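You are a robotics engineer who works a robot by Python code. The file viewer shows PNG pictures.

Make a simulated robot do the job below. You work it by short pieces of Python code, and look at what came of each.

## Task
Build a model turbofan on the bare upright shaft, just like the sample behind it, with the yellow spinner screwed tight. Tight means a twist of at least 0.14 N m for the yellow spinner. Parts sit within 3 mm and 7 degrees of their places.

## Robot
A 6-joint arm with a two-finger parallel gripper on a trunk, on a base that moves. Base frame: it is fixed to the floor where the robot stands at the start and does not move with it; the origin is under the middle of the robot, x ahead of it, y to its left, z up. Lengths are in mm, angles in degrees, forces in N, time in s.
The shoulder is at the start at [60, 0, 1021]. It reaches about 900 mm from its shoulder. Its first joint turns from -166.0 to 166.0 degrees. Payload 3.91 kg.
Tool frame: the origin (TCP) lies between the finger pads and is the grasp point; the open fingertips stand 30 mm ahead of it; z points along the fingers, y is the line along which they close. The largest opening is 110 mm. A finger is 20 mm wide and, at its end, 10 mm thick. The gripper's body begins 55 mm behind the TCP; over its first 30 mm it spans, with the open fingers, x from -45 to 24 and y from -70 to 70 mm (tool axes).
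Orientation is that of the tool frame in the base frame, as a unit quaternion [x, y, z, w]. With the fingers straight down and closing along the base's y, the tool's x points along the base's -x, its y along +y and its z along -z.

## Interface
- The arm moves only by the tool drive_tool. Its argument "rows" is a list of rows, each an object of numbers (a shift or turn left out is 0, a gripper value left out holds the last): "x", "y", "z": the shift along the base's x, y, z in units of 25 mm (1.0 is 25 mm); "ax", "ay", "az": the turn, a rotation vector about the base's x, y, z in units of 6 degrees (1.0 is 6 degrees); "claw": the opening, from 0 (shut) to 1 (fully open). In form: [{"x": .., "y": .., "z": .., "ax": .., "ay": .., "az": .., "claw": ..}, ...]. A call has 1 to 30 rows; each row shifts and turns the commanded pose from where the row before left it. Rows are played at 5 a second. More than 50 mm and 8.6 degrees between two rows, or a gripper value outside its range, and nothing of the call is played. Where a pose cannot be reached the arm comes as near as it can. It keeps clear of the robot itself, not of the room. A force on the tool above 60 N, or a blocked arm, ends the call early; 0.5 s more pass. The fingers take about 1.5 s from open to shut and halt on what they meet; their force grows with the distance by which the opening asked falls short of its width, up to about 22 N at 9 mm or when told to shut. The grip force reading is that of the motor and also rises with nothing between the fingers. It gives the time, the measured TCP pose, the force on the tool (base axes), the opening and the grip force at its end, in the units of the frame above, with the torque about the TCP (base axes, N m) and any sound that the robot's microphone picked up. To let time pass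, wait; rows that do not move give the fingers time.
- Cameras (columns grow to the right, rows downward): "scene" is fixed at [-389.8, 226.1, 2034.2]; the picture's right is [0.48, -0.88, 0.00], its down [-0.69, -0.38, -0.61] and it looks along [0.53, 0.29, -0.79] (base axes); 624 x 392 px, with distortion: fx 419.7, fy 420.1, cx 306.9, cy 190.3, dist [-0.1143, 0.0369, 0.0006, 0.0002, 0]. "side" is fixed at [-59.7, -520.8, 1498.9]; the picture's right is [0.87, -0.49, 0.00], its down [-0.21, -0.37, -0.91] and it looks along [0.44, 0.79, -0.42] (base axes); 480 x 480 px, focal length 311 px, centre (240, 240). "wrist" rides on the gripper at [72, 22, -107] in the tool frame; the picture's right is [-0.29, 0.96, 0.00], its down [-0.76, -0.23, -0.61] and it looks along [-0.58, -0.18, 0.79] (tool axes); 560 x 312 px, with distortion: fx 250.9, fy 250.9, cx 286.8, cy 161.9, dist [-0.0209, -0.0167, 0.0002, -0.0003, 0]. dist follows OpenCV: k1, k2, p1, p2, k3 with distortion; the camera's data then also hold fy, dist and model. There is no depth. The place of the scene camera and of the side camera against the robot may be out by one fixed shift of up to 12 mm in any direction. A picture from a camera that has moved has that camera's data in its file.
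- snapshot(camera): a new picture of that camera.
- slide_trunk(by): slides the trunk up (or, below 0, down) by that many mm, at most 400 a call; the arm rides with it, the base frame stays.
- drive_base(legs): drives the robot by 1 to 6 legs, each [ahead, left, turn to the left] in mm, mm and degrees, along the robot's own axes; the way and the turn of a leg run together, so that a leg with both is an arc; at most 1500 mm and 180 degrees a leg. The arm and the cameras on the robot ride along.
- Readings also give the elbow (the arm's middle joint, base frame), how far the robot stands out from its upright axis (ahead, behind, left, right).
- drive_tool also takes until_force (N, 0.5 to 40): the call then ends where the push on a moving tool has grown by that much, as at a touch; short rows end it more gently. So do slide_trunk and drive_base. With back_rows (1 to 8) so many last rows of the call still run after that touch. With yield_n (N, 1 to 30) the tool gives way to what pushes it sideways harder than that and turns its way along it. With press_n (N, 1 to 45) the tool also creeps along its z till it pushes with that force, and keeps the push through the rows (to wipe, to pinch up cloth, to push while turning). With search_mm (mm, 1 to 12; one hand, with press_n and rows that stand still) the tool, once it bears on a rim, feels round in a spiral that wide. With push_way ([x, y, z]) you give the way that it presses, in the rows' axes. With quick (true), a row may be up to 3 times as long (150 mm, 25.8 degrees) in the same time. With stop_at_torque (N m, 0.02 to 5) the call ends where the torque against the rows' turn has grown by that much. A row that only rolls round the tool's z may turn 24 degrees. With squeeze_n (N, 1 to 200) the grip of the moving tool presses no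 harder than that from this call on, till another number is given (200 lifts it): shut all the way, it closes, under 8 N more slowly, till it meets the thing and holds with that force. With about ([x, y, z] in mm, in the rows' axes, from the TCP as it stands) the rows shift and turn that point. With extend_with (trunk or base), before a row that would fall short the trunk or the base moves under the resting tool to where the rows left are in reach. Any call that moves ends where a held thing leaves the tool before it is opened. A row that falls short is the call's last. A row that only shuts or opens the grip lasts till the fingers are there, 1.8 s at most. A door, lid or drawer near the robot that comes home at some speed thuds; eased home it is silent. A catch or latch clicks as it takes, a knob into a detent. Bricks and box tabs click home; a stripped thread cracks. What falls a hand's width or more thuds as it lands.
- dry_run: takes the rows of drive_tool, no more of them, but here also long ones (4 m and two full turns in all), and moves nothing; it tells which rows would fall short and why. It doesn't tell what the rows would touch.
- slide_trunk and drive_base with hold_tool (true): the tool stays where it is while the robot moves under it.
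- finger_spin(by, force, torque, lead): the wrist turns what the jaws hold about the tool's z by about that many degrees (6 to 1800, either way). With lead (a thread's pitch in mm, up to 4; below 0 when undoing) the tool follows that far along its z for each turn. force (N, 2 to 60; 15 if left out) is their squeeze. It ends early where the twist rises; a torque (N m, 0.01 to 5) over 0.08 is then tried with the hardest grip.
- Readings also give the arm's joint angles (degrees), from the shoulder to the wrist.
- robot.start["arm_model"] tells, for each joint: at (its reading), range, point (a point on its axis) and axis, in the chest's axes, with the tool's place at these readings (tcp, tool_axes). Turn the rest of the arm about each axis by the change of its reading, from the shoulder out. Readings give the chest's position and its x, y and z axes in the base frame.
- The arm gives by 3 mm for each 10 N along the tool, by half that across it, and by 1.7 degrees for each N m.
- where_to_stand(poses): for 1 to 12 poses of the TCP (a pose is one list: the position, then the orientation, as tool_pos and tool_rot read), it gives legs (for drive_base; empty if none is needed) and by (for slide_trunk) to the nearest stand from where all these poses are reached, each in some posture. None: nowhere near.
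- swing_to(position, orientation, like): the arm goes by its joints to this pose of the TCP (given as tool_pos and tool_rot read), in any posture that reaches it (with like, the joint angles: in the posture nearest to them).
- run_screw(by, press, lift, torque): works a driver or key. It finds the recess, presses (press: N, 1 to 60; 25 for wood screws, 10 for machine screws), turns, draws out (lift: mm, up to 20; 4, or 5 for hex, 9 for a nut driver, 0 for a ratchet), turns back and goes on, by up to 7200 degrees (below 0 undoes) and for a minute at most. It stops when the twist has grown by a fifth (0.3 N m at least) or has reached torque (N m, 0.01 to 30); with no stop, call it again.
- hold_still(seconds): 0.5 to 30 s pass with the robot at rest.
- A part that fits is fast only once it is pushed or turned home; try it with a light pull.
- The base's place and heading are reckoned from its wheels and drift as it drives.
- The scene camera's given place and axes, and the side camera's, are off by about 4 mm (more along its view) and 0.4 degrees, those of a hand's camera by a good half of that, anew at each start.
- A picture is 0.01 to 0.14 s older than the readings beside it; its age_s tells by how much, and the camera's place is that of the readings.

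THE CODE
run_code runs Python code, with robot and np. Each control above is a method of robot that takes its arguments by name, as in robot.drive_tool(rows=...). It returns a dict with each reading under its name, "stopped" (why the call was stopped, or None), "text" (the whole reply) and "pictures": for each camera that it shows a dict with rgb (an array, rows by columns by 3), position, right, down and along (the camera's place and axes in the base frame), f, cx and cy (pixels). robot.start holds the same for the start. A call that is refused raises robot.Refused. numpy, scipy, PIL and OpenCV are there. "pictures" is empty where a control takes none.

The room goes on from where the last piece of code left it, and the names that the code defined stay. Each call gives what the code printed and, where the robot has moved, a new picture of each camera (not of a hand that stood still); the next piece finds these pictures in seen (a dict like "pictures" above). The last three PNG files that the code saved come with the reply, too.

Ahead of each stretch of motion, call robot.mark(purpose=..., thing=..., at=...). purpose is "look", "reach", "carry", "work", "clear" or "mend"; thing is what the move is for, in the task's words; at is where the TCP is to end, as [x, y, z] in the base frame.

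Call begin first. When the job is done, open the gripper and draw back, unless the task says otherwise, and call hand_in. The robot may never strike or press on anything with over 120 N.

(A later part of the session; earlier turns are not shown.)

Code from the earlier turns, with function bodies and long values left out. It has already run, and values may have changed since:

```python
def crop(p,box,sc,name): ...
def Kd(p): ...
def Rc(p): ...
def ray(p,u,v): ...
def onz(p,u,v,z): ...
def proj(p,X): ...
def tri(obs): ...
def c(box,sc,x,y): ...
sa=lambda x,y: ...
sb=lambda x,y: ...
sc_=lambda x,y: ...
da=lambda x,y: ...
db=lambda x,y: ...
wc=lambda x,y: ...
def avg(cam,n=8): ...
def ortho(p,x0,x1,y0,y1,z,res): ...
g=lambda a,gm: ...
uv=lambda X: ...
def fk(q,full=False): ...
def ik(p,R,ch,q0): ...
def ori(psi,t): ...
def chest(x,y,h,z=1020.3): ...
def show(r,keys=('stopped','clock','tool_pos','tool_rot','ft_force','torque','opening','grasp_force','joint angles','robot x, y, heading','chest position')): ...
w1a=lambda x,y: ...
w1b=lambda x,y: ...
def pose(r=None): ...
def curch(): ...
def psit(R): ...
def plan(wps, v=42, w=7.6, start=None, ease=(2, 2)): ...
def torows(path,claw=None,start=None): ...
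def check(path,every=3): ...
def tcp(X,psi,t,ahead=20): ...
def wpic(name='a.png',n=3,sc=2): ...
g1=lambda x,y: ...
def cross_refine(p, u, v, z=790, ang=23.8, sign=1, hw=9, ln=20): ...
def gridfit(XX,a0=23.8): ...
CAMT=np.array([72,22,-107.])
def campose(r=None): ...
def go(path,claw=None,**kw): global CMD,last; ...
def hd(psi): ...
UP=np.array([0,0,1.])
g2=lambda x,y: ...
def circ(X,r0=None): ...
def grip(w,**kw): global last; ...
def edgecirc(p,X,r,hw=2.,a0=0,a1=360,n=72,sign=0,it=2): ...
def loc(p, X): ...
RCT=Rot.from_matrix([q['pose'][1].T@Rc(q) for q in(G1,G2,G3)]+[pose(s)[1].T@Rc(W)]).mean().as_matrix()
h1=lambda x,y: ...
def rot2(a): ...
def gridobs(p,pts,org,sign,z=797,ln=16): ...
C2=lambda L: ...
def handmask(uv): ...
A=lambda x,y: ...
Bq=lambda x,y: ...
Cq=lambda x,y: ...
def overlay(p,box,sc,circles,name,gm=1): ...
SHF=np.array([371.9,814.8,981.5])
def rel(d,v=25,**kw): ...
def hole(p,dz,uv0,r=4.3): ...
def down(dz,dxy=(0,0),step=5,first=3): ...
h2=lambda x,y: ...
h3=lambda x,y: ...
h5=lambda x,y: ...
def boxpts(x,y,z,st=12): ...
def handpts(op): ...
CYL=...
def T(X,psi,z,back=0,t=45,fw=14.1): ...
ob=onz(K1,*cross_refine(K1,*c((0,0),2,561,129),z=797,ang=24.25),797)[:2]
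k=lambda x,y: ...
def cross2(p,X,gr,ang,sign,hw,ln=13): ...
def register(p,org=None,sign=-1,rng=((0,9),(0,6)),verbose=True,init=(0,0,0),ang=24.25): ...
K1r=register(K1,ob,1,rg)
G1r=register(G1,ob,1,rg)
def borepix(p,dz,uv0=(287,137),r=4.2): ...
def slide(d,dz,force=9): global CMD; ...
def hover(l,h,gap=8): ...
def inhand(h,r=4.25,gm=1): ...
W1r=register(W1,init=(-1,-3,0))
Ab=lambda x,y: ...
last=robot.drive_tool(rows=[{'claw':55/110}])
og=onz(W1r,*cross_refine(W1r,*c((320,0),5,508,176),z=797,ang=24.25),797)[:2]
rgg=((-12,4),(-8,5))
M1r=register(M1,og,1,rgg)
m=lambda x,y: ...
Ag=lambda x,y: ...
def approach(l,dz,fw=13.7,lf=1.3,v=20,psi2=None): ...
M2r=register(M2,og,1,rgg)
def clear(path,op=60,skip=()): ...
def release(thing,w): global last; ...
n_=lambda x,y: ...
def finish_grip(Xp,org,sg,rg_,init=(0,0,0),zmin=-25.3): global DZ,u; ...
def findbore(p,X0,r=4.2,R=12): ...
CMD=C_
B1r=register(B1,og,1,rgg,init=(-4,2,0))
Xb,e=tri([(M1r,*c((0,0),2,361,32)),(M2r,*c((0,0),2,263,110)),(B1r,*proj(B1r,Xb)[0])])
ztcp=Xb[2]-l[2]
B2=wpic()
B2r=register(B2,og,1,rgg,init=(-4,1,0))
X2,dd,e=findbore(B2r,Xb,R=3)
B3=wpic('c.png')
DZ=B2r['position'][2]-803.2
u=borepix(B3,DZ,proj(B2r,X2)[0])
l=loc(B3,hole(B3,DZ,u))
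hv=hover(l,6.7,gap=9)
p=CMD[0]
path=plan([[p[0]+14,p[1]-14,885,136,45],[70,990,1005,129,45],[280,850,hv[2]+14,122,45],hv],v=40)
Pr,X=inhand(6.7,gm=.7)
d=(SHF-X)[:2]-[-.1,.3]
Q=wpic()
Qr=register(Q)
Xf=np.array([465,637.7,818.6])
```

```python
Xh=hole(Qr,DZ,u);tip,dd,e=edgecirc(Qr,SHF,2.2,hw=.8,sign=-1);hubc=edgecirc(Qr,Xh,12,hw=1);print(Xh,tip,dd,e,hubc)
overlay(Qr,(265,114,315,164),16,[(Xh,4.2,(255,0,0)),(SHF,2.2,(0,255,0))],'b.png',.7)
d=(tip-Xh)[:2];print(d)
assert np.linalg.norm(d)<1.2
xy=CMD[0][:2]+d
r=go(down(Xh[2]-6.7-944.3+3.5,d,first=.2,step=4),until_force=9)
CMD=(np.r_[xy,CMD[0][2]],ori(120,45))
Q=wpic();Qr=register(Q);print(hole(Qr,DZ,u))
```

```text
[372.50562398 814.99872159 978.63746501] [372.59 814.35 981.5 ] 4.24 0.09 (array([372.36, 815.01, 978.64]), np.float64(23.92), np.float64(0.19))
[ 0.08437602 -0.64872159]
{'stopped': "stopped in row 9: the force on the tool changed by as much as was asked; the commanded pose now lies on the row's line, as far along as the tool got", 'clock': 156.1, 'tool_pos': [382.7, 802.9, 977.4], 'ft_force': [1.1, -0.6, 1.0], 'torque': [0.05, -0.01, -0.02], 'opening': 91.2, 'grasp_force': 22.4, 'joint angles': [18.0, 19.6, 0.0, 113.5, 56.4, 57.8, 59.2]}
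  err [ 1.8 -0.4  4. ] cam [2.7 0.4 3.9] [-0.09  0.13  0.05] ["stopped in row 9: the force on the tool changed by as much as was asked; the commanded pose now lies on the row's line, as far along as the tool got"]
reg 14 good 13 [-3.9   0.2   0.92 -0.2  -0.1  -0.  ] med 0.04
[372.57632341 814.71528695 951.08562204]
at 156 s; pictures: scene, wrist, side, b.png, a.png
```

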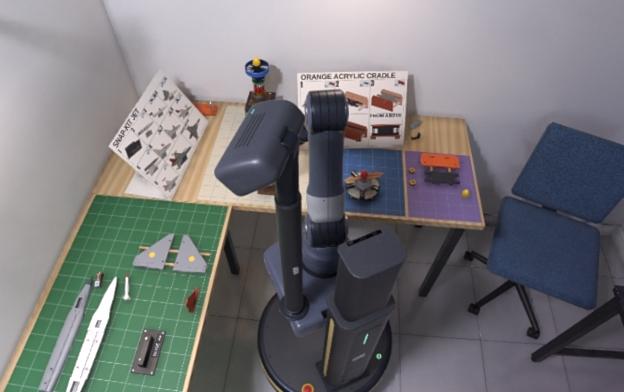

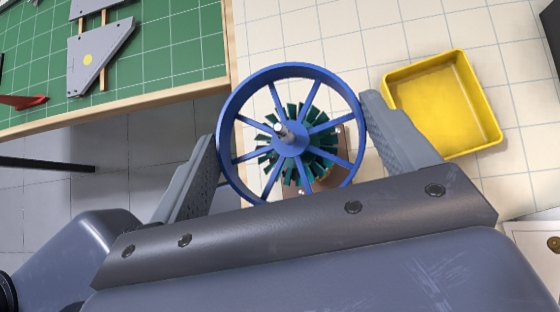

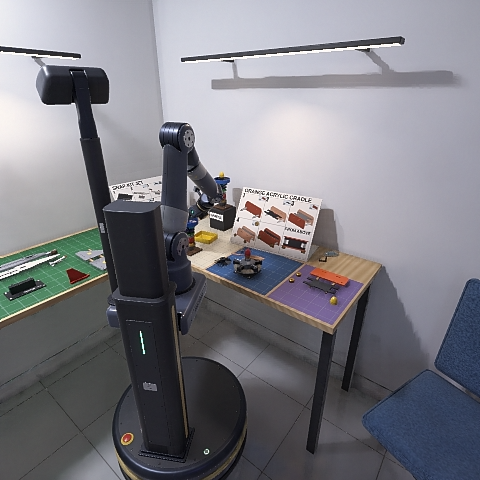

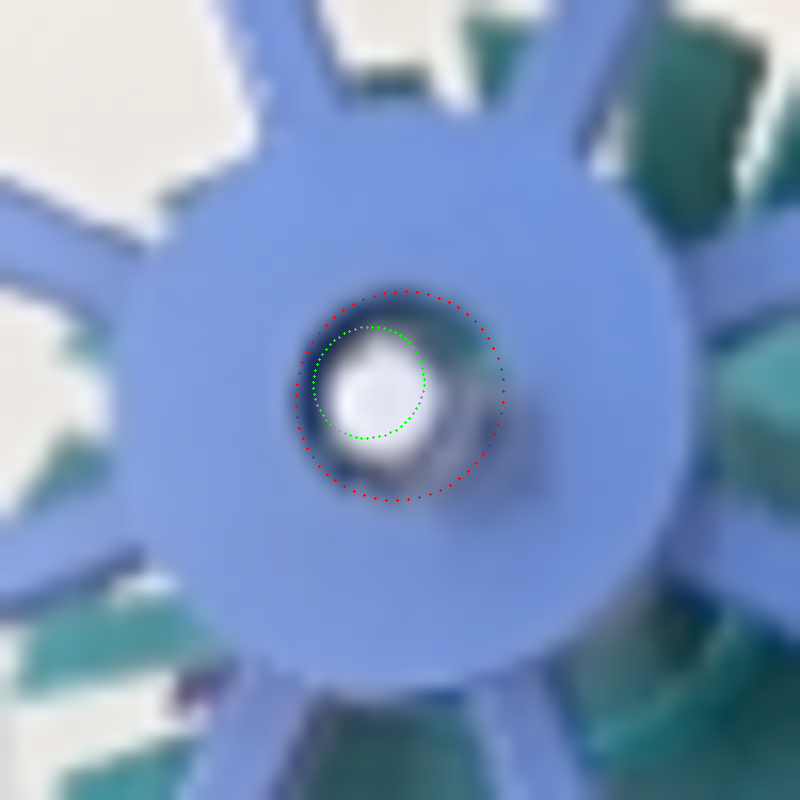

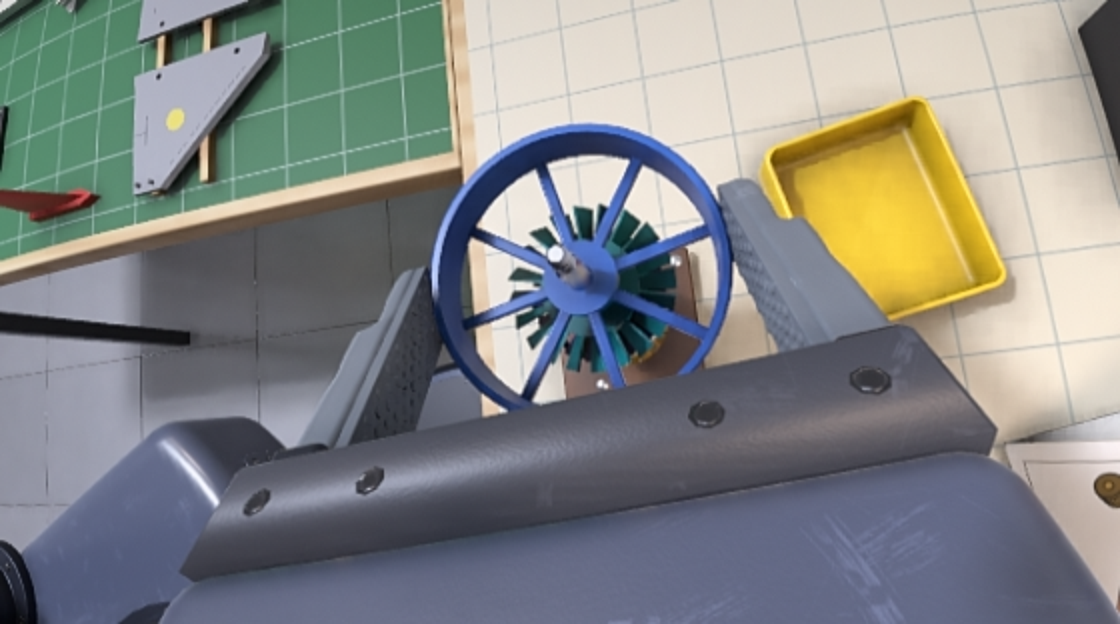

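```python
SHF=np.array([372.2,814.7,981.3])
CYL['stack']=(372.2,814.7,46,963);CYL.pop('fan',None)
path=plan([[408,758,1012,120,42],[452,665,975,120,14],[466,637,878,120,0]],v=36);check(path,2)
print(clear(path[:4],106));C_=CMD;CMD=path[3];m_=clear(path[4:],60);CMD=C_;assert m_>20
release('blue fan case',106)
robot.mark(purpose='reach',thing='black fan',at=[466,637,838])
go(path,claw=lambda i,n:42 if i>3 else None)
F1=wpic();crop(g(F1['rgb'],.5),(220,50,360,190),7,'b.png')
F1r=register(F1,init=(-1,1,0),rng=((0,9),(-1,6)))
Xf,dd,e=findbore(F1r,[465,637.7,818.6],R=6);print(Xf,dd,e,loc(F1r,Xf))
```

```text
0 [385. 796. 985.] [120.  45.] [ 19.  18. 113.  55.  59.  60.] 
2 [ 410.  754. 1012.] [120.  42.] [ 26.  14. 111.  46.  66.  64.] 
4 [435. 702. 999.] [120.  28.] [ 30.  12. 110.  31.  65.  69.] 
6 [452. 664. 974.] [120.  14.] [ 29.  12. 112.  16.  59.  77.] 
8 [464. 641. 912.] [120.   3.] [ 26.  19. 116.   5.  45.  84.] 
10 [466. 637. 878.] [120.  -0.] [ 25.  24. 118.  -0.  38.  88.] 
rows 11 max joint step 7.7
clearance {'shaft': (46, 1), 'stack': (5, 0)}
5
clearance {'prop': (44, 6), 'engbody': (56, 6), 'stack': (52, 0)}
{'stopped': None, 'opening': 106.1, 'ft_force': [0.2, -0.5, -0.3]}
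{'stopped': None, 'clock': 159.8, 'tool_pos': [466.6, 636.6, 877.3], 'ft_force': [0.0, 0.2, -0.3], 'torque': [0.07, -0.01, 0.03], 'opening': 42.2, 'grasp_force': 0.1, 'joint angles': [25.5, 24.3, 0.0, 117.5, 0.0, 38.4, 88.4]}
  err [ 0.6 -0.4 -0.7] cam [ 0.3 -1.1 -1.6] [-0.14  0.21 -0.16] []
few points 2
[467.99 635.09 818.6 ] 8.3 0.07 [ -2.79  -0.97 -57.82]
at 160 s; pictures: scene, wrist, side, a.png, b.png
```

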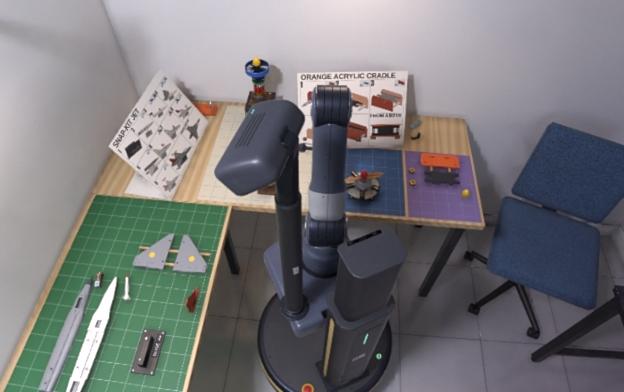

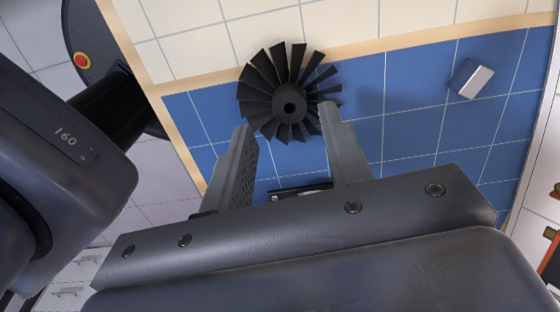

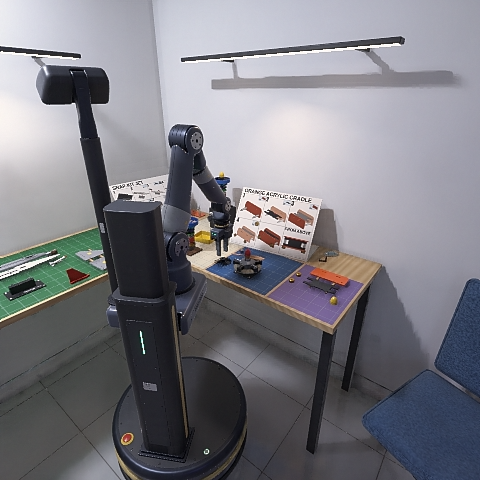

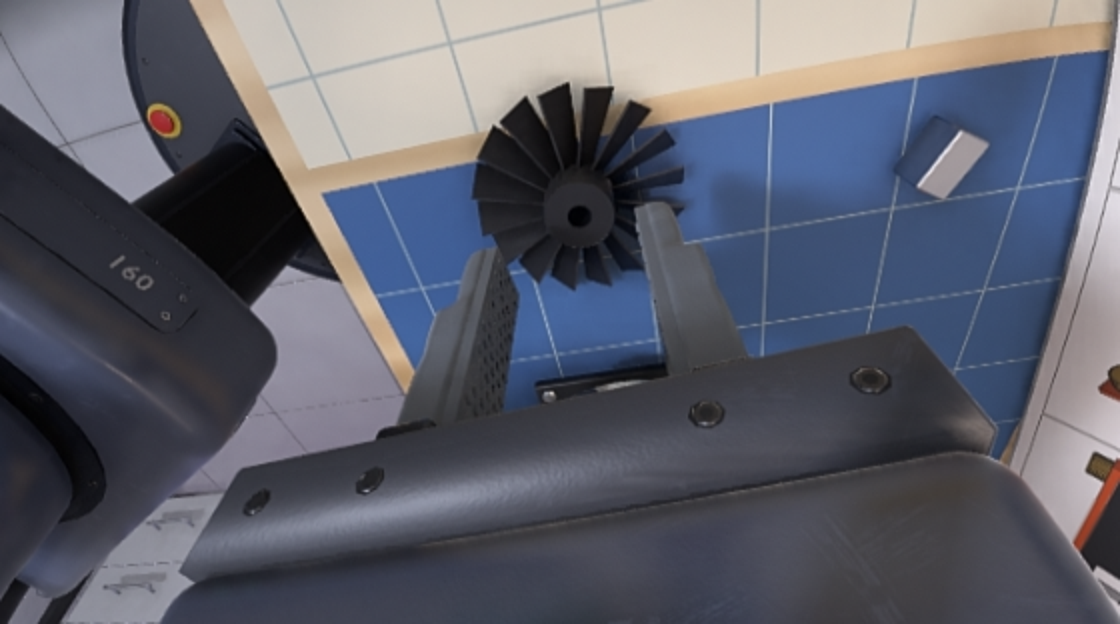

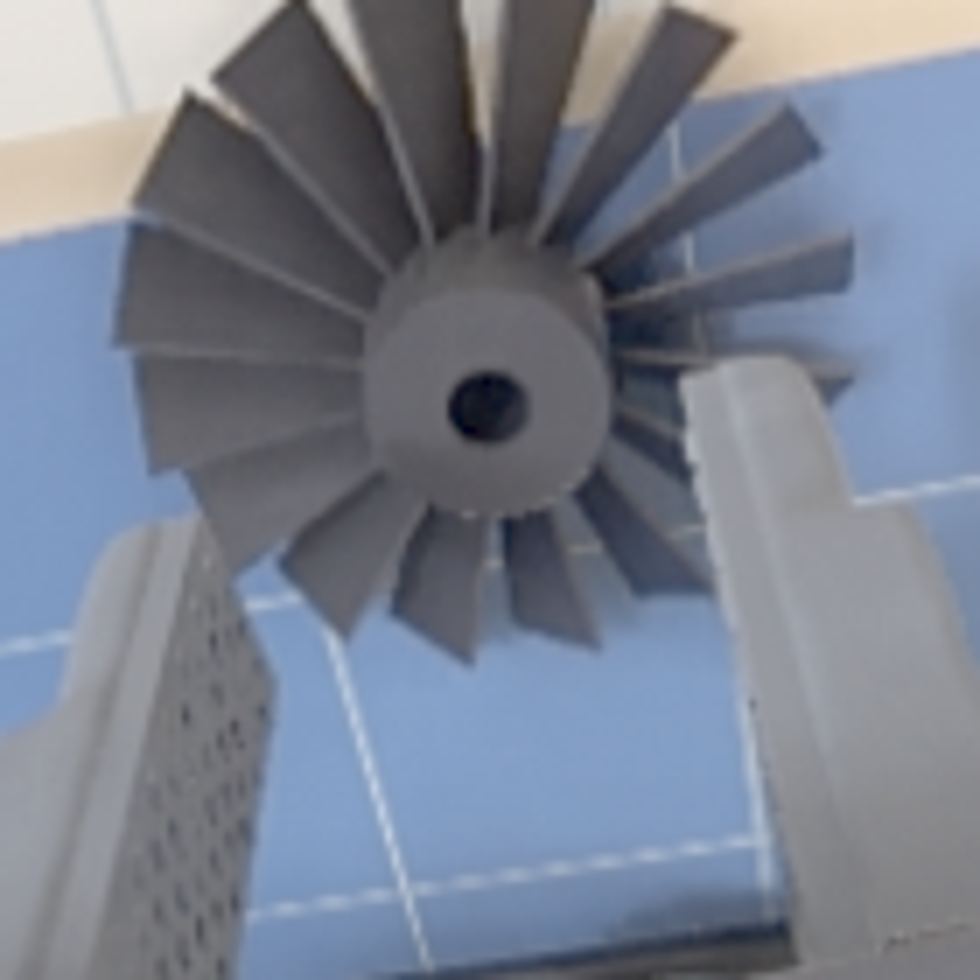

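```python
rgb_=((-6,4),(-2,5))
F1r=register(F1,ob,1,rgb_)
Xf,dd,e=findbore(F1r,[466,637,818.6],R=6);print(Xf,dd,e)
Xf2,e=tri([(F1r,*proj(F1r,Xf)[0]),(K1r,*c((20,18),12,204,443))]);print(Xf2,e)
Xf=onz(F1r,*proj(F1r,Xf)[0],Xf2[2]);print(loc(F1r,Xf),edgecirc(F1r,Xf,12.3,hw=1))
for z in(805,807,809):print(z,circ([onz(F1r,*c((220,50),7,*q),z) for q in[(187,90),(135,222),(132,355),(185,470),(280,563),(388,613),(665,5),(787,103),(850,232)]]))
# finger pads' tip corners in the tool frame (camera based)
def toolray(p,u_,v_):
    o,r=ray(p,u_,v_);R=Rc(p)@RCT.T;t=p['position']-R@CAMT;return R.T@(o-t),R.T@r
crop(g(B2['rgb'],.6),(180,125,230,175),16,'a.png');crop(g(B2['rgb'],.6),(362,75,412,125),16,'b.png')
```

```text
reg 8 good 8 [-3.68  2.9   0.49 -0.16 -0.2  -0.01] med 0.05
[465.98 636.16 818.6 ] 8.34 0.07
[465.9 636.3 819. ] [0.0, 0.0]
[ -3.22  -1.02 -58.18] (array([465.78, 636.27, 819.  ]), np.float64(25.28), np.float64(0.23))
805 (array([464.87, 639.25,  37.97]), np.float64(0.62))
807 (array([464.66, 640.07,  37.54]), np.float64(0.61))
809 (array([464.46, 640.89,  37.12]), np.float64(0.6))
at 160 s; pictures: a.png, b.png
```

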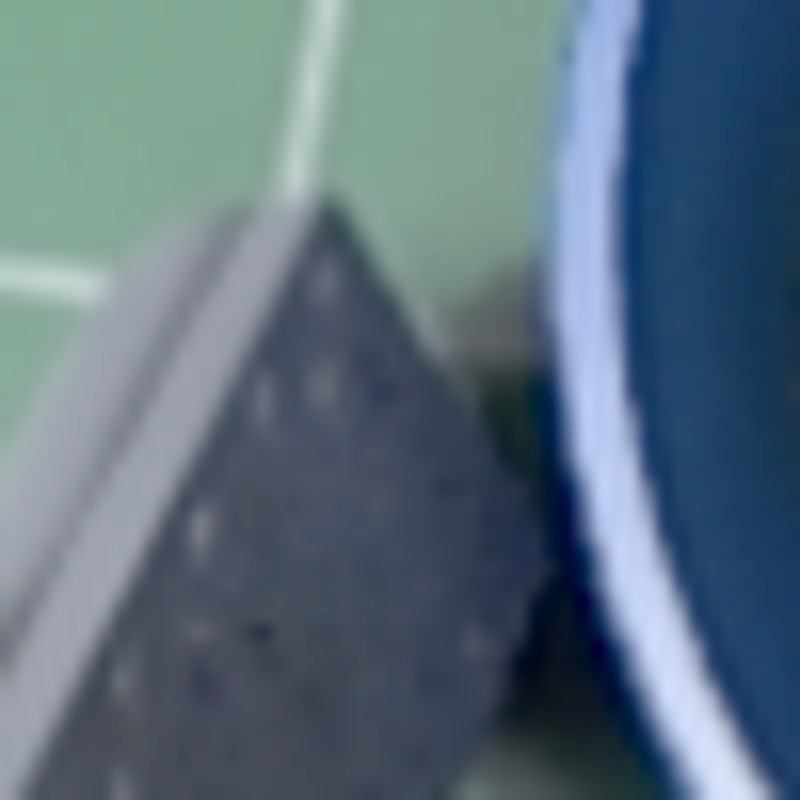

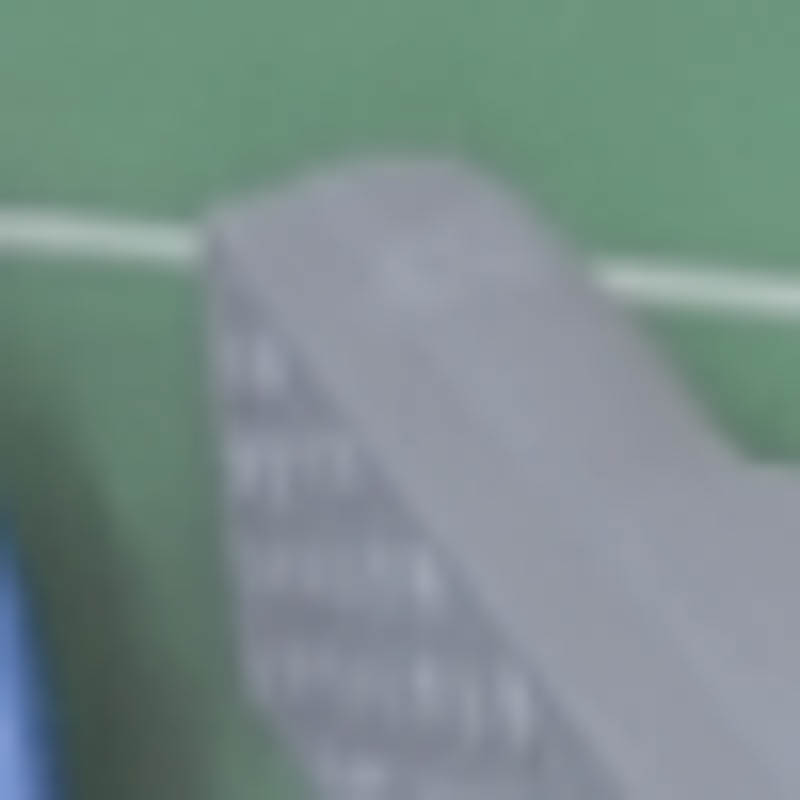

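```python
def sym(a,b,w):
    (o1,r1),(o2,r2)=a,b;o1=o1+[0,w/2,0];o2=o2-[0,w/2,0]
    M1_=np.eye(3)-np.outer(r1,r1);M2_=np.eye(3)-np.outer(r2,r2);return np.linalg.solve(M1_+M2_,M1_@o1+M2_@o2).round(2)
c1=sym(toolray(B2,*c((180,125),16,330,197)),toolray(B2,*c((362,75),16,200,215)),109.7)
c2=sym(toolray(B2,*c((180,125),16,552,555)),toolray(B2,*c((362,75),16,243,700)),109.7)
print(c1,c2,(c1+c2)/2)
FC=(c1+c2)/2
l=loc(F1r,Xf)
path=approach(l,-l[2]-21.5,fw=float(np.clip(FC[0],-3,0)),lf=1.3);assert clear(path,42)>10
go(path)
F2=wpic();F2r=register(F2,ob,1,rgb_,init=(-2,2,0));X2,dd,e=findbore(F2r,Xf,R=3);print(X2,dd,e,loc(F2r,X2))
```

```text
[ 7.39 -0.97 30.33] [-12.29  -1.05  30.88] [-2.45  -1.01  30.605]
clearance {'prop': (18, 3), 'engbody': (50, 3)}
{'stopped': None, 'clock': 161.0, 'tool_pos': [470.1, 638.1, 839.7], 'ft_force': [-0.3, 1.1, 0.1], 'torque': [-0.03, -0.01, -0.03], 'opening': 42.2, 'grasp_force': 0.1, 'joint angles': [25.6, 30.8, 0.0, 117.8, 0.0, 31.5, 88.2]}
  err [ 1.7  0.6 -1.6] cam [ 1.  -1.2 -1.4] [-0.14  0.21 -0.16] []
reg 4 good 4 [-0.98  1.55  0.84  0.05  0.01 -0.01] med 0.0
[466.06 636.29 819.  ] 8.46 0.06 [ -3.     2.4  -21.67]
at 161 s; pictures: scene, wrist, side, a.png
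```

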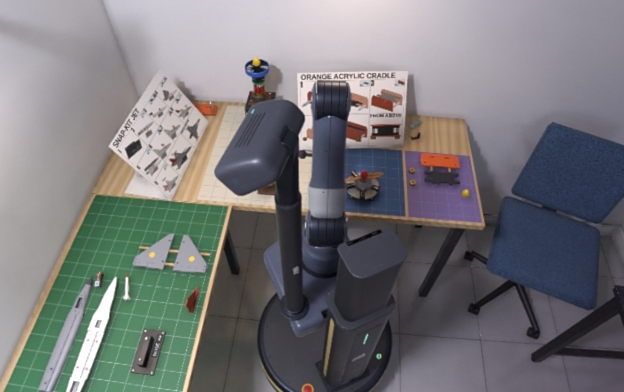

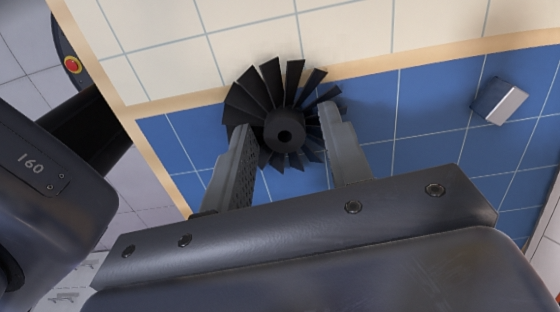

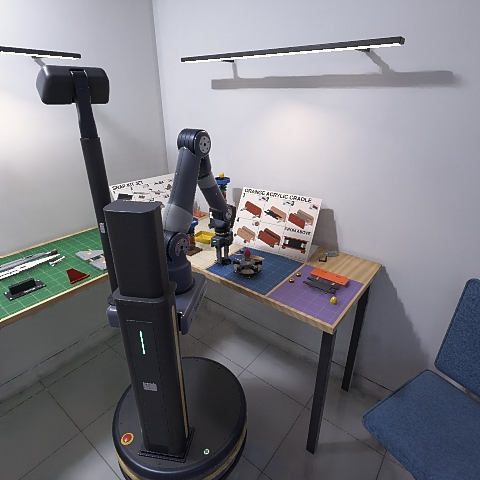

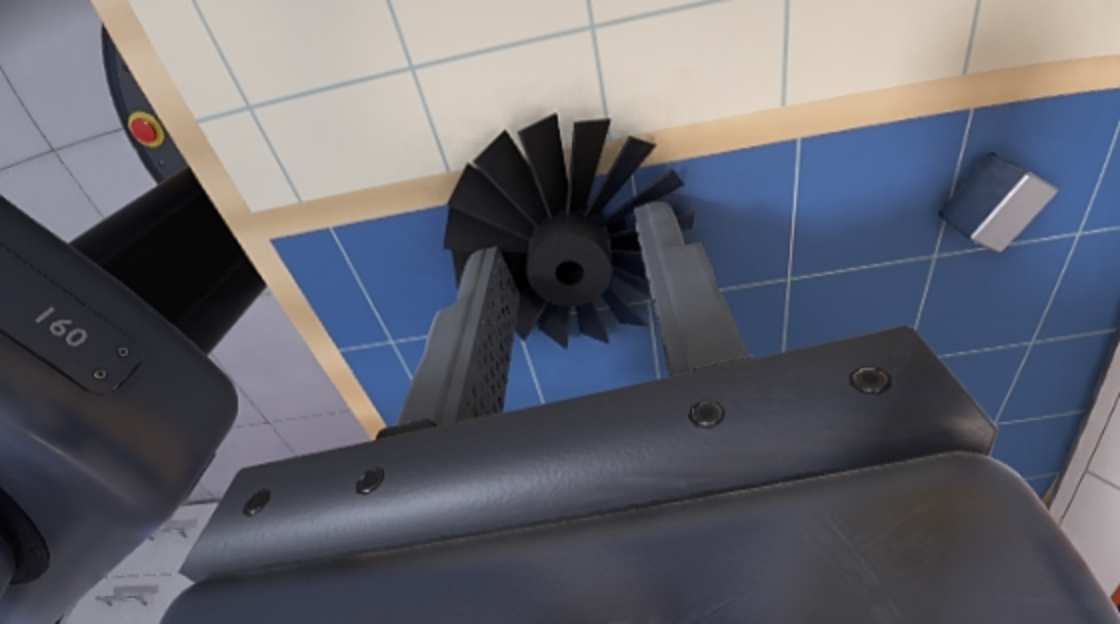

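```python
grip(0);F3=wpic('c.png');DZ=F2r['position'][2]-819;Xq,dd,e=findbore(F3,hole(F3,DZ,(286,135)),R=3);u=proj(F3,Xq)[0];l=loc(F3,Xq);print(DZ,u,l,dd,e)
assert 21<last['opening']<27
xy=SHF[:2]+[1.2,0]-(l[0]*hd(120)+l[1]*hd(210))[:2];hz=981.3+9+22.5-l[2]-.8;p=CMD[0]
path=plan([[p[0]-2,p[1]+4,900,120,0],[440,695,1020,120,0],[405,755,hz+7,120,0],[*xy,hz,120,0]],v=38);check(path,2)
assert clear(path,25)>10
robot.mark(purpose='carry',thing='black fan',at=[373,818,995])
go(path)
Pr,X=inhand(22.5,gm=.55)
```

```text
{'stopped': None, 'clock': 161.9, 'tool_pos': [470.2, 637.8, 839.5], 'ft_force': [-0.1, 1.0, 0.4], 'torque': [-0.01, -0.01, 0.0], 'opening': 25.0, 'grasp_force': 22.1}
128.6416588711387 [286.24055643 135.77871649] [ -3.24   1.3  -21.79] 8.54 0.06
0 [468. 638. 854.] [120.  -0.] [ 25.  28. 118.  -0.  34.  88.] 
2 [465. 644. 917.] [120.   0.] [ 24.  18. 115.  -0.  46.  90.] 
4 [453. 669. 987.] [120.   0.] [ 19.  10. 110.  -0.  60.  95.] 
6 [ 426.  719. 1033.] [120.   0.] [  9.   8. 103.  -0.  69. 105.] 
8 [ 389.  785. 1040.] [120.   0.] [ -3.  12.  98.  -0.  71. 117.] 
10 [ 373.  818. 1034.] [120.   0.] [ -8.  15.  95.  -0.  70. 122.] 
rows 11 max joint step 7.6
clearance {'shaft': (24, 10), 'prop': (21, 0), 'engbody': (53, 0), 'stack': (41, 10)}
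{'stopped': None, 'clock': 165.1, 'tool_pos': [372.9, 817.2, 1034.0], 'ft_force': [-1.5, -0.2, 0.1], 'torque': [-0.02, 0.03, 0.01], 'opening': 25.0, 'grasp_force': 21.4, 'joint angles': [-7.7, 14.9, 0.0, 94.7, 0.0, 70.4, 121.6]}
  err [-0.  -1.   0.2] cam [ 0.1 -1.7 -0.6] [-0.16 -0.04 -0.16] []
reg 15 good 15 [-3.84  4.41  0.59 -0.04 -0.18  0.05] med 0.07
bore [ 370.2   817.05 1011.94] to shaft [  2.    -2.35 -30.64]
at 165 s; pictures: scene, wrist, side, c.png, a.png, b.png
```

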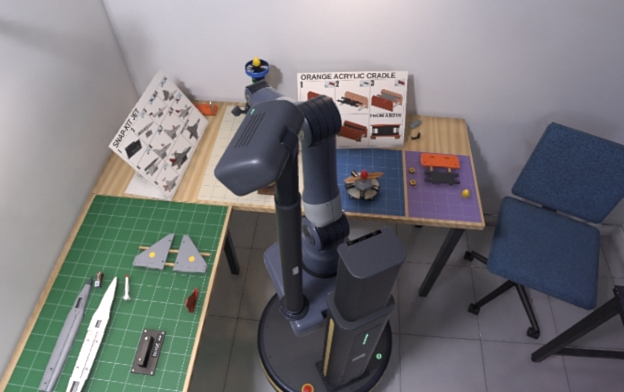

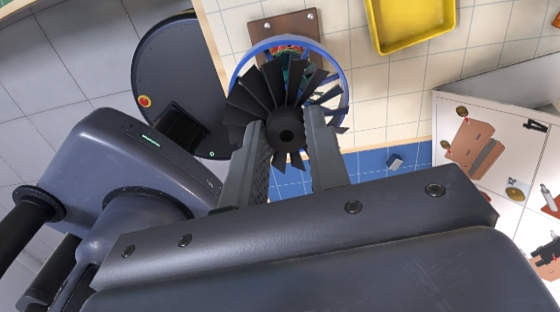

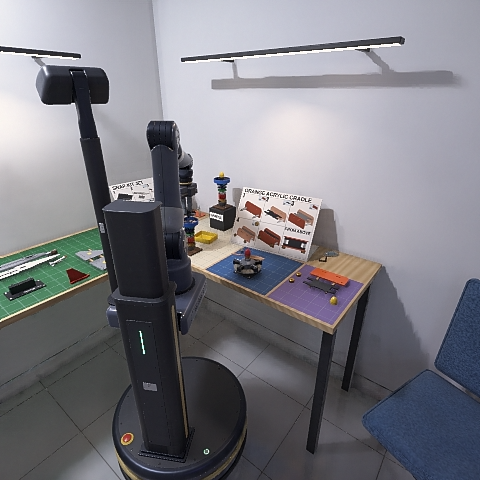

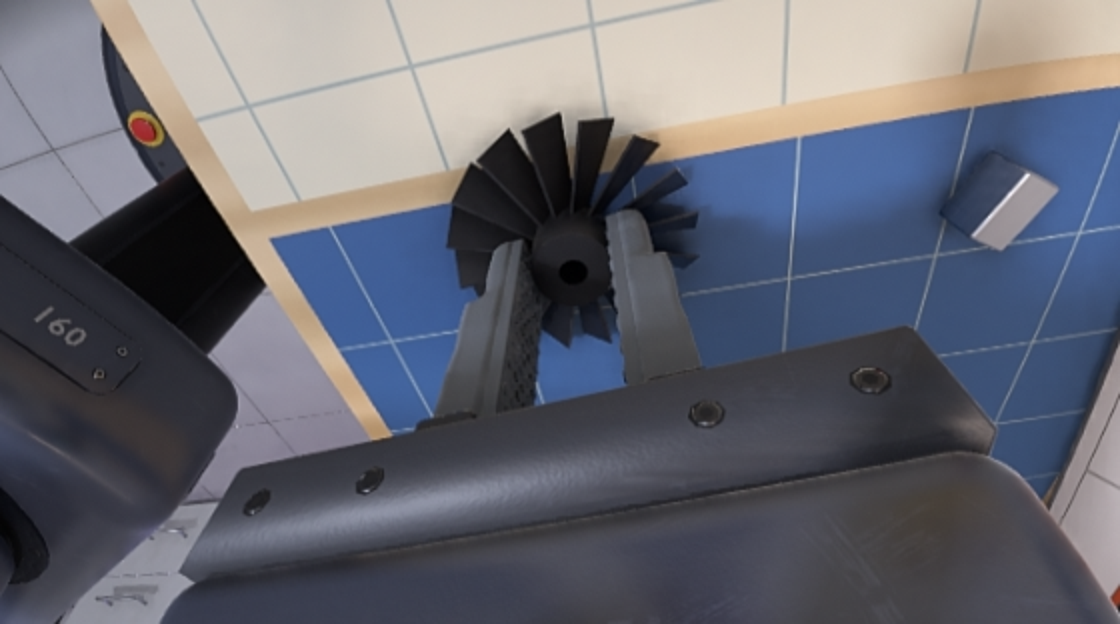

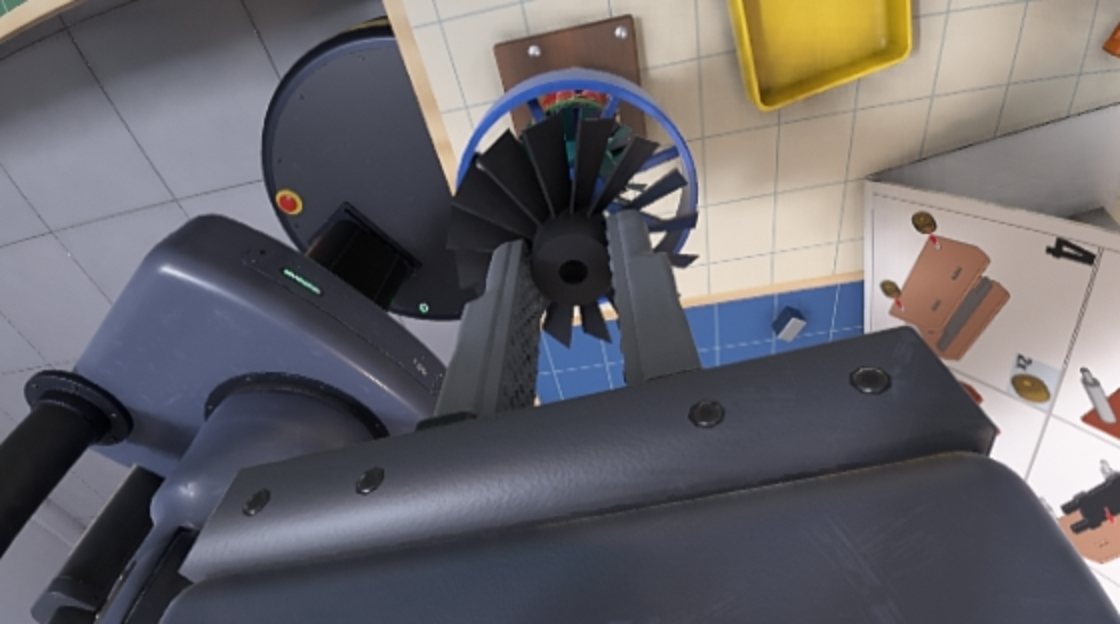

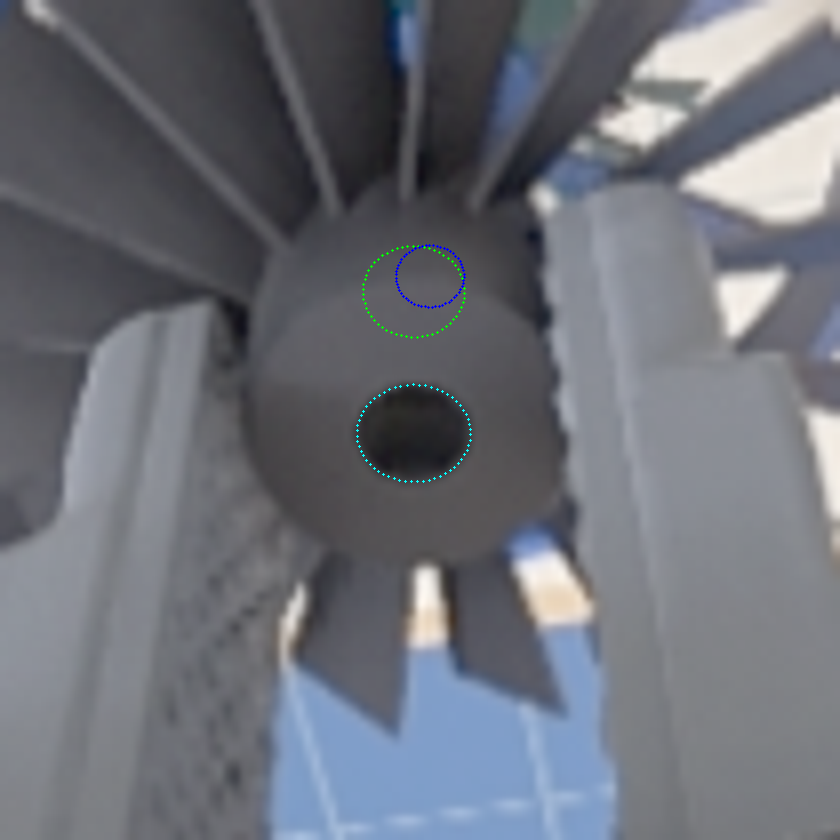

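```python
print('ring',edgecirc(Pr,[372.2,814.7,962.9],45.4,hw=1.5,a0=15,a1=50),edgecirc(Pr,[372.2,814.7,944.3],45.4,hw=1.5,a0=70,a1=140))
overlay(Pr,(215,20,365,160),6,[([372.2,814.7,962.9],45.4,(255,255,0)),([372.2,814.7,944.5],45.4,(255,0,0))],'c.png',.7)
d=(SHF-X)[:2]-[-.1,.2];print(d)
p,R=CMD;xy=p[:2]+d;dz=X[2]-22.3-951.1+3.5
path=[(np.r_[xy,p[2]-z],R) for z in[2,5,9,13,17,21,25,29,33,37,dz]]
r=go(path,until_force=9);CMD=(np.r_[xy,CMD[0][2]],R)
Q=wpic();Qr=register(Q,init=(-3,3,0));print(hole(Qr,DZ,u))
overlay(Qr,(255,100,320,165),13,[(hole(Qr,DZ,u),4.2,(255,0,0)),(SHF,2.2,(0,255,0))],'b.png',.6)
```

```text
ring (array([372.21, 815.28, 962.9 ]), np.float64(90.9), np.float64(0.05)) (array([371.95, 815.11, 944.3 ]), np.float64(91.24), np.float64(0.11))
[ 2.10340864 -2.55306112]
{'stopped': None, 'clock': 167.6, 'tool_pos': [375.3, 813.7, 994.8], 'ft_force': [0.9, 0.0, 7.3], 'torque': [0.01, 0.0, -0.02], 'opening': 25.0, 'grasp_force': 22.5, 'joint angles': [-7.2, 17.7, 0.0, 98.9, 0.0, 63.3, 121.0]}
  err [ 0.3 -1.9  3.1] cam [ 1.  -2.5  1.3] [ 0.1  -0.06 -0.  ] []
reg 12 good 12 [-1.93  1.76  0.48 -0.1  -0.1   0.05] med 0.06
[372.13853722 813.83874146 972.03892097]
at 168 s; pictures: scene, wrist, side, c.png, a.png, b.png
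```

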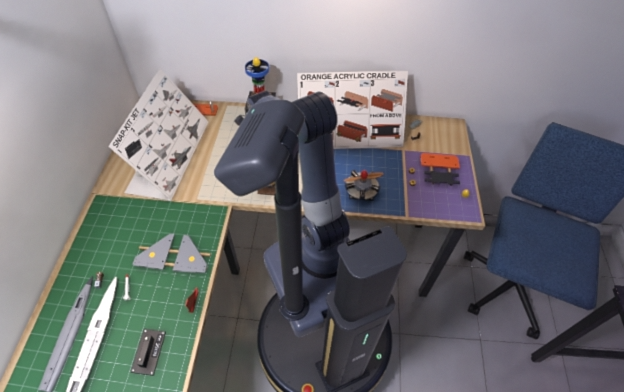

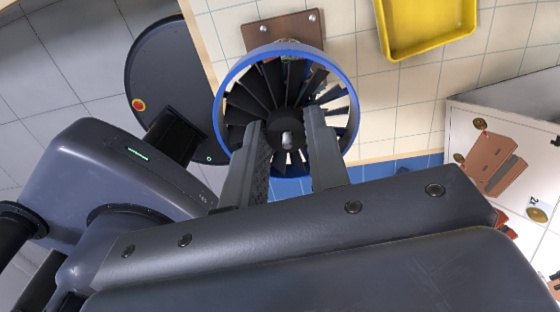

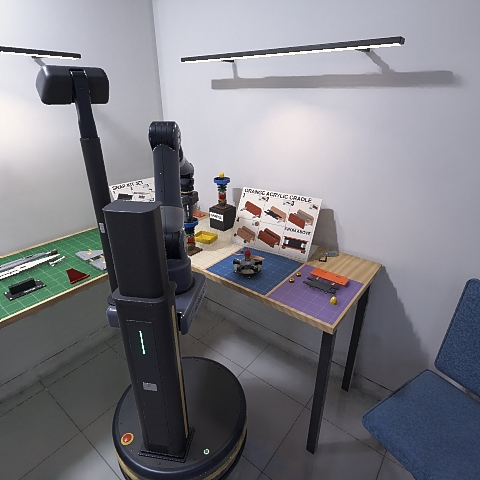

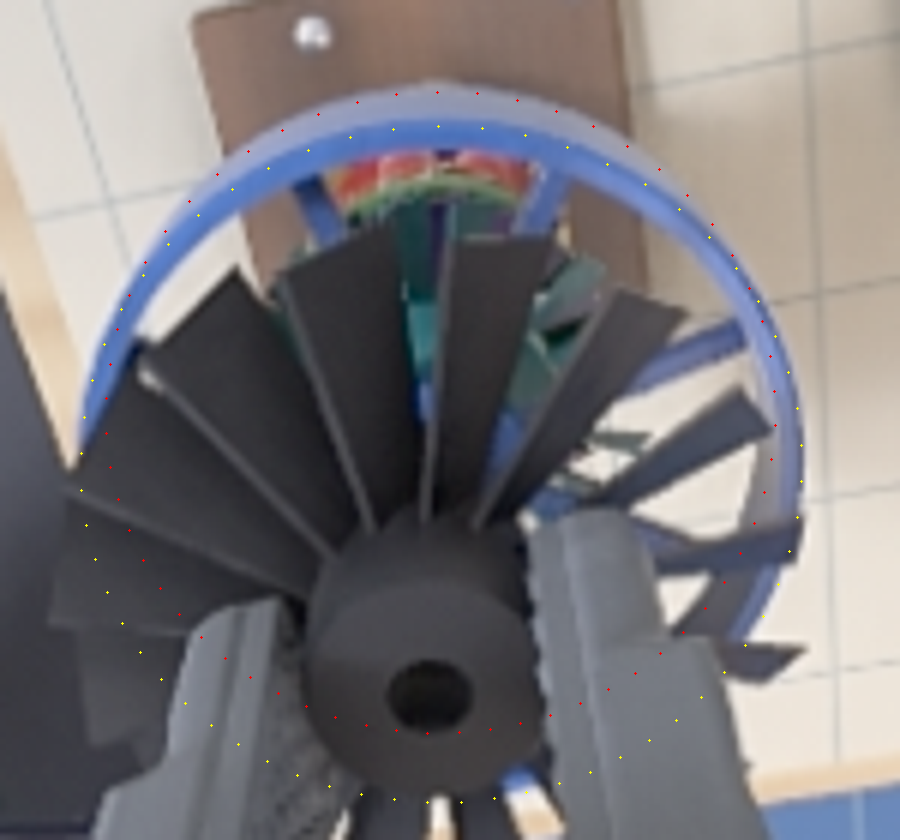

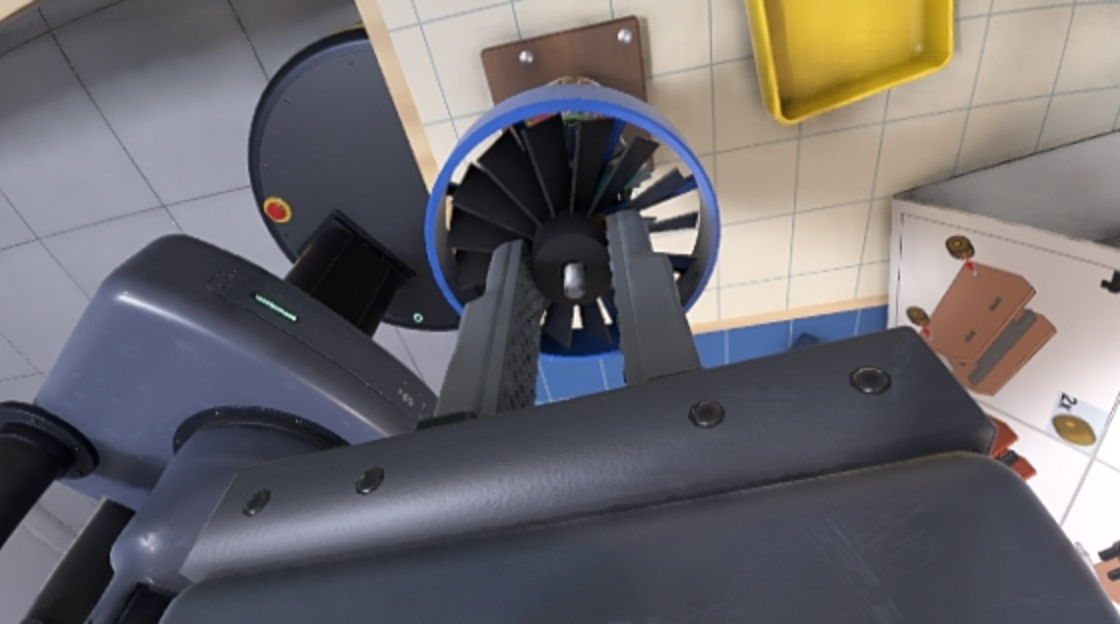

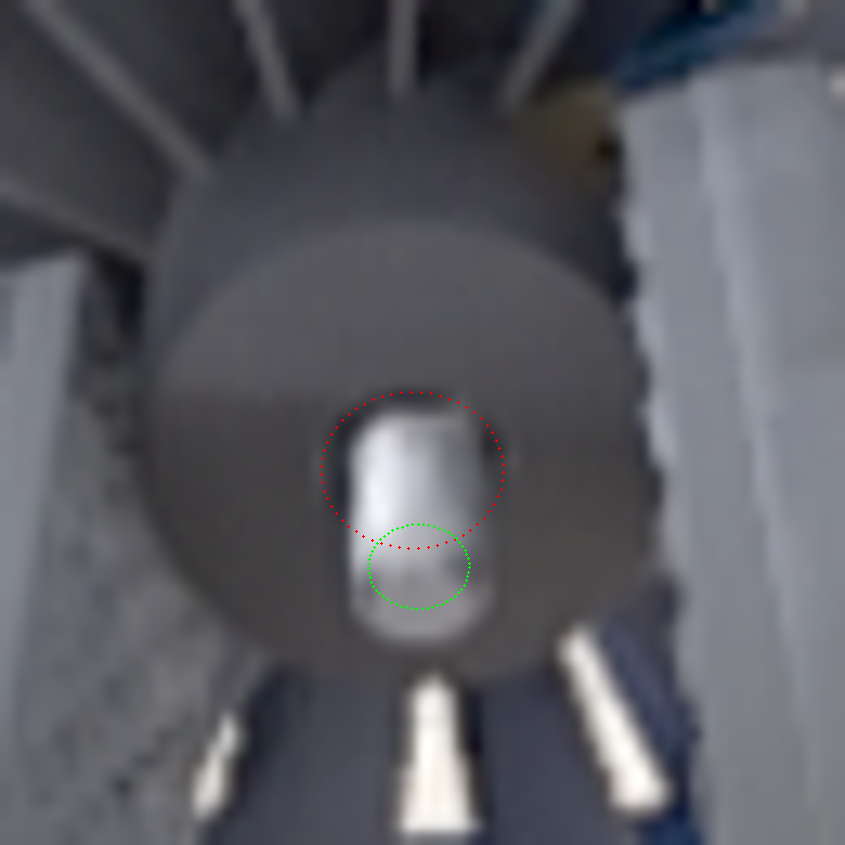

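```python
FANCMD=CMD[0].copy();print(FANCMD)
sp=lambda x,y:(G1r,*c((480,30),9,x,y))
print(circ([onz(*sp(*q),796.7) for q in[(152,360),(165,415),(205,465),(260,497),(320,510),(370,500)]]))
cs=circ([onz(*sp(*q),796.7) for q in[(152,360),(165,415),(205,465),(260,497),(320,510),(370,500)]])[0]
Xs=np.array([cs[0],cs[1],796.7])
overlay(G1r,(485,35,555,95),14,[(Xs,cs[2],(255,0,0)),(Xs+10*UP,cs[2],(0,255,0)),(Xs+35*UP,2,(0,0,255))],'a.png',.7)
path=plan([[380,805,1040,120,0],[520,560,1035,120,0],[670,250,960,120,0],[Xs[0]+1.5,Xs[1]+1,878,120,0]],v=42);check(path,3);print(clear(path,40))
print(robot.dry_run(rows=torows(path+[(np.array([Xs[0],Xs[1],828]),ori(120,0))]))['text'])
```

```text
[375.00924166 815.60286119 991.74639668]
(array([702.55, 161.99,  13.45]), np.float64(0.09))
0 [ 376.  814. 1005.] [120.   0.] [ -7.  17.  98.  -0.  65. 121.] 
3 [ 415.  743. 1039.] [120.   0.] [  5.   9. 101.  -0.  70. 109.] 
6 [ 477.  638. 1037.] [120.   0.] [ 26.   6. 104.  -0.  70.  88.] 
9 [ 535.  531. 1033.] [120.   0.] [ 47.  11. 100.   0.  69.  67.] 
12 [ 590.  423. 1017.] [120.   0.] [63. 20. 91.  0. 68. 50.] 
15 [641. 317. 987.] [120.   0.] [75. 33. 78.  0. 69. 39.] 
18 [684. 216. 936.] [120.   0.] [83. 49. 61.  0. 70. 31.] 
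21 [704. 163. 878.] [120.   0.] [87. 60. 50.  0. 69. 27.] 
rows 22 max joint step 7.4
clearance {'shaft': (13, 0), 'cradle': (29, 21), 'spinner': (13, 21), 'orange': (59, 20), 'stack': (3, 0)}
3
every row is in reach
at 168 s; pictures: scene, wrist, side, a.png
```

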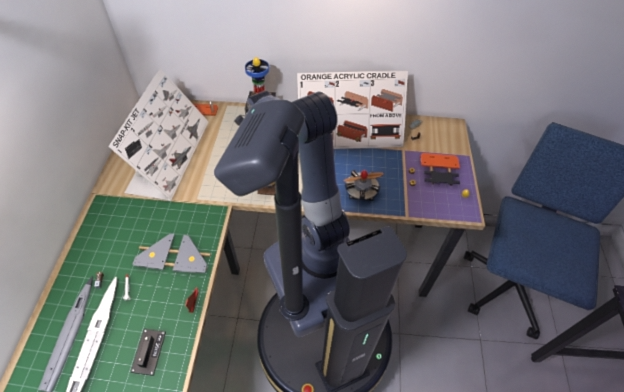

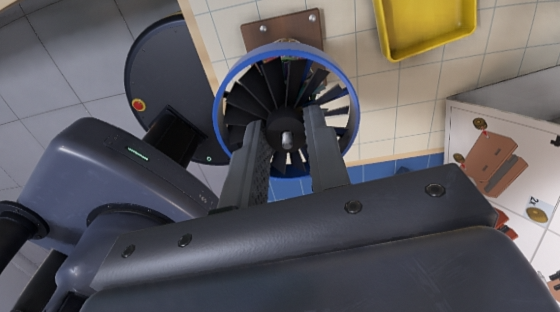

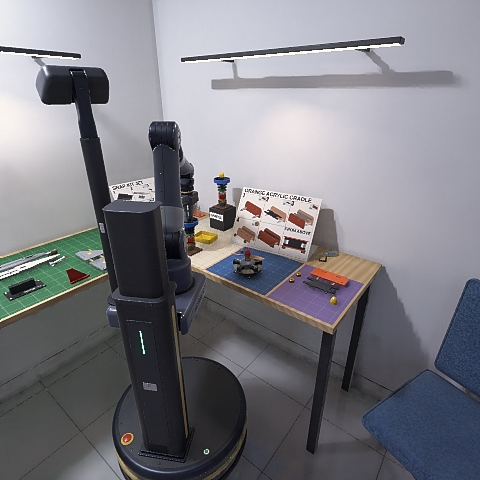

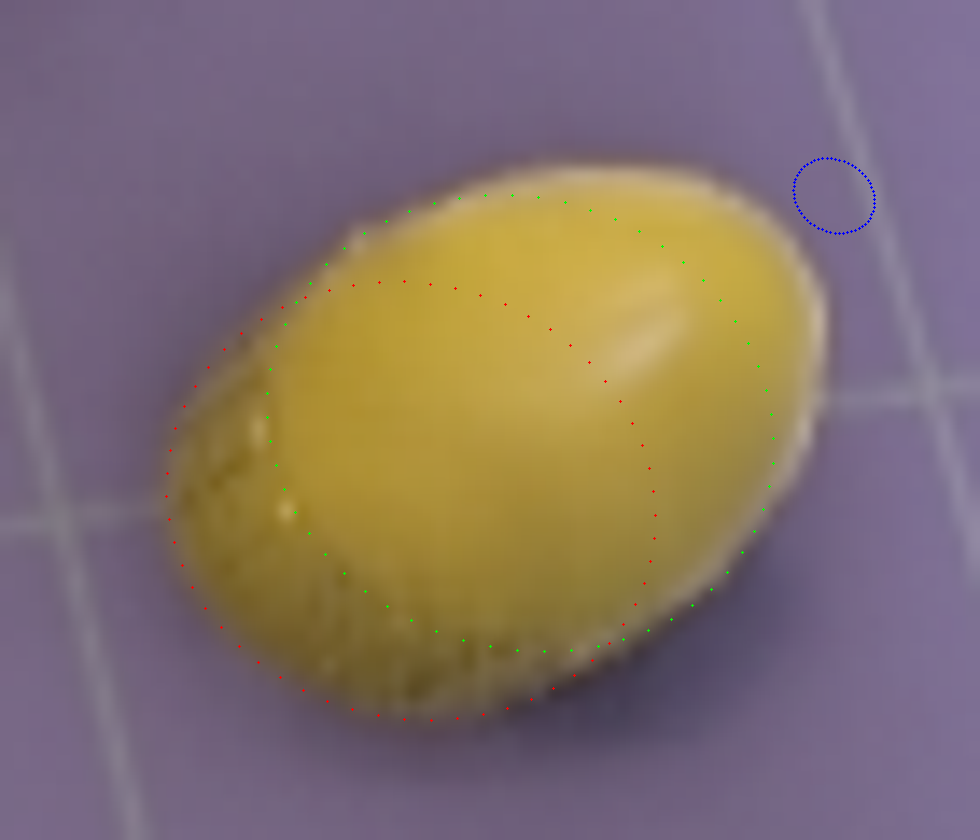

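```python
path=plan([[377,811,1035,120,0],[520,560,1035,138,0],[670,250,960,158,0],[Xs[0]+1.5,Xs[1]+1,875,165,0]],v=42)
release('black fan',37)
robot.mark(purpose='reach',thing='yellow spinner',at=[704,163,828])
go(path,claw=lambda i,n:44 if i>4 else None)
Y1=wpic();crop(g(Y1['rgb'],.7),(255,65,325,135),13,'b.png')
opm=onz(G1r,*cross_refine(G1r,*c((0,0),2,617,209),z=797,ang=24.25),797)[:2];rgp=((-3,5),(-5,2))
Y1r=register(Y1,opm,1,rgp,init=(-2,0,0))
overlay(Y1r,(255,65,325,135),13,[(Xs,13.45,(255,0,0)),(Xs+10*UP,13.45,(0,255,0)),(Xs+29*UP,1,(0,0,255))],'b.png',.7)
```

```text
{'stopped': None, 'opening': 36.9, 'ft_force': [0.0, 0.0, -0.5]}
{'stopped': None, 'clock': 174.2, 'tool_pos': [705.1, 162.0, 874.2], 'ft_force': [-0.1, 1.2, -0.1], 'torque': [0.01, -0.03, -0.02], 'opening': 44.3, 'grasp_force': 0.1, 'joint angles': [86.5, 60.2, 0.0, 50.6, -0.1, 69.1, -17.6]}
  err [ 1.1 -1.  -0.8] cam [ 0.9 -0.9 -0.8] [-0.11  0.01 -0.29] []
reg 6 good 6 [-3.38  1.66  0.12  0.07 -0.17  0.12] med 0.06
at 174 s; pictures: scene, wrist, side, a.png, b.png
```

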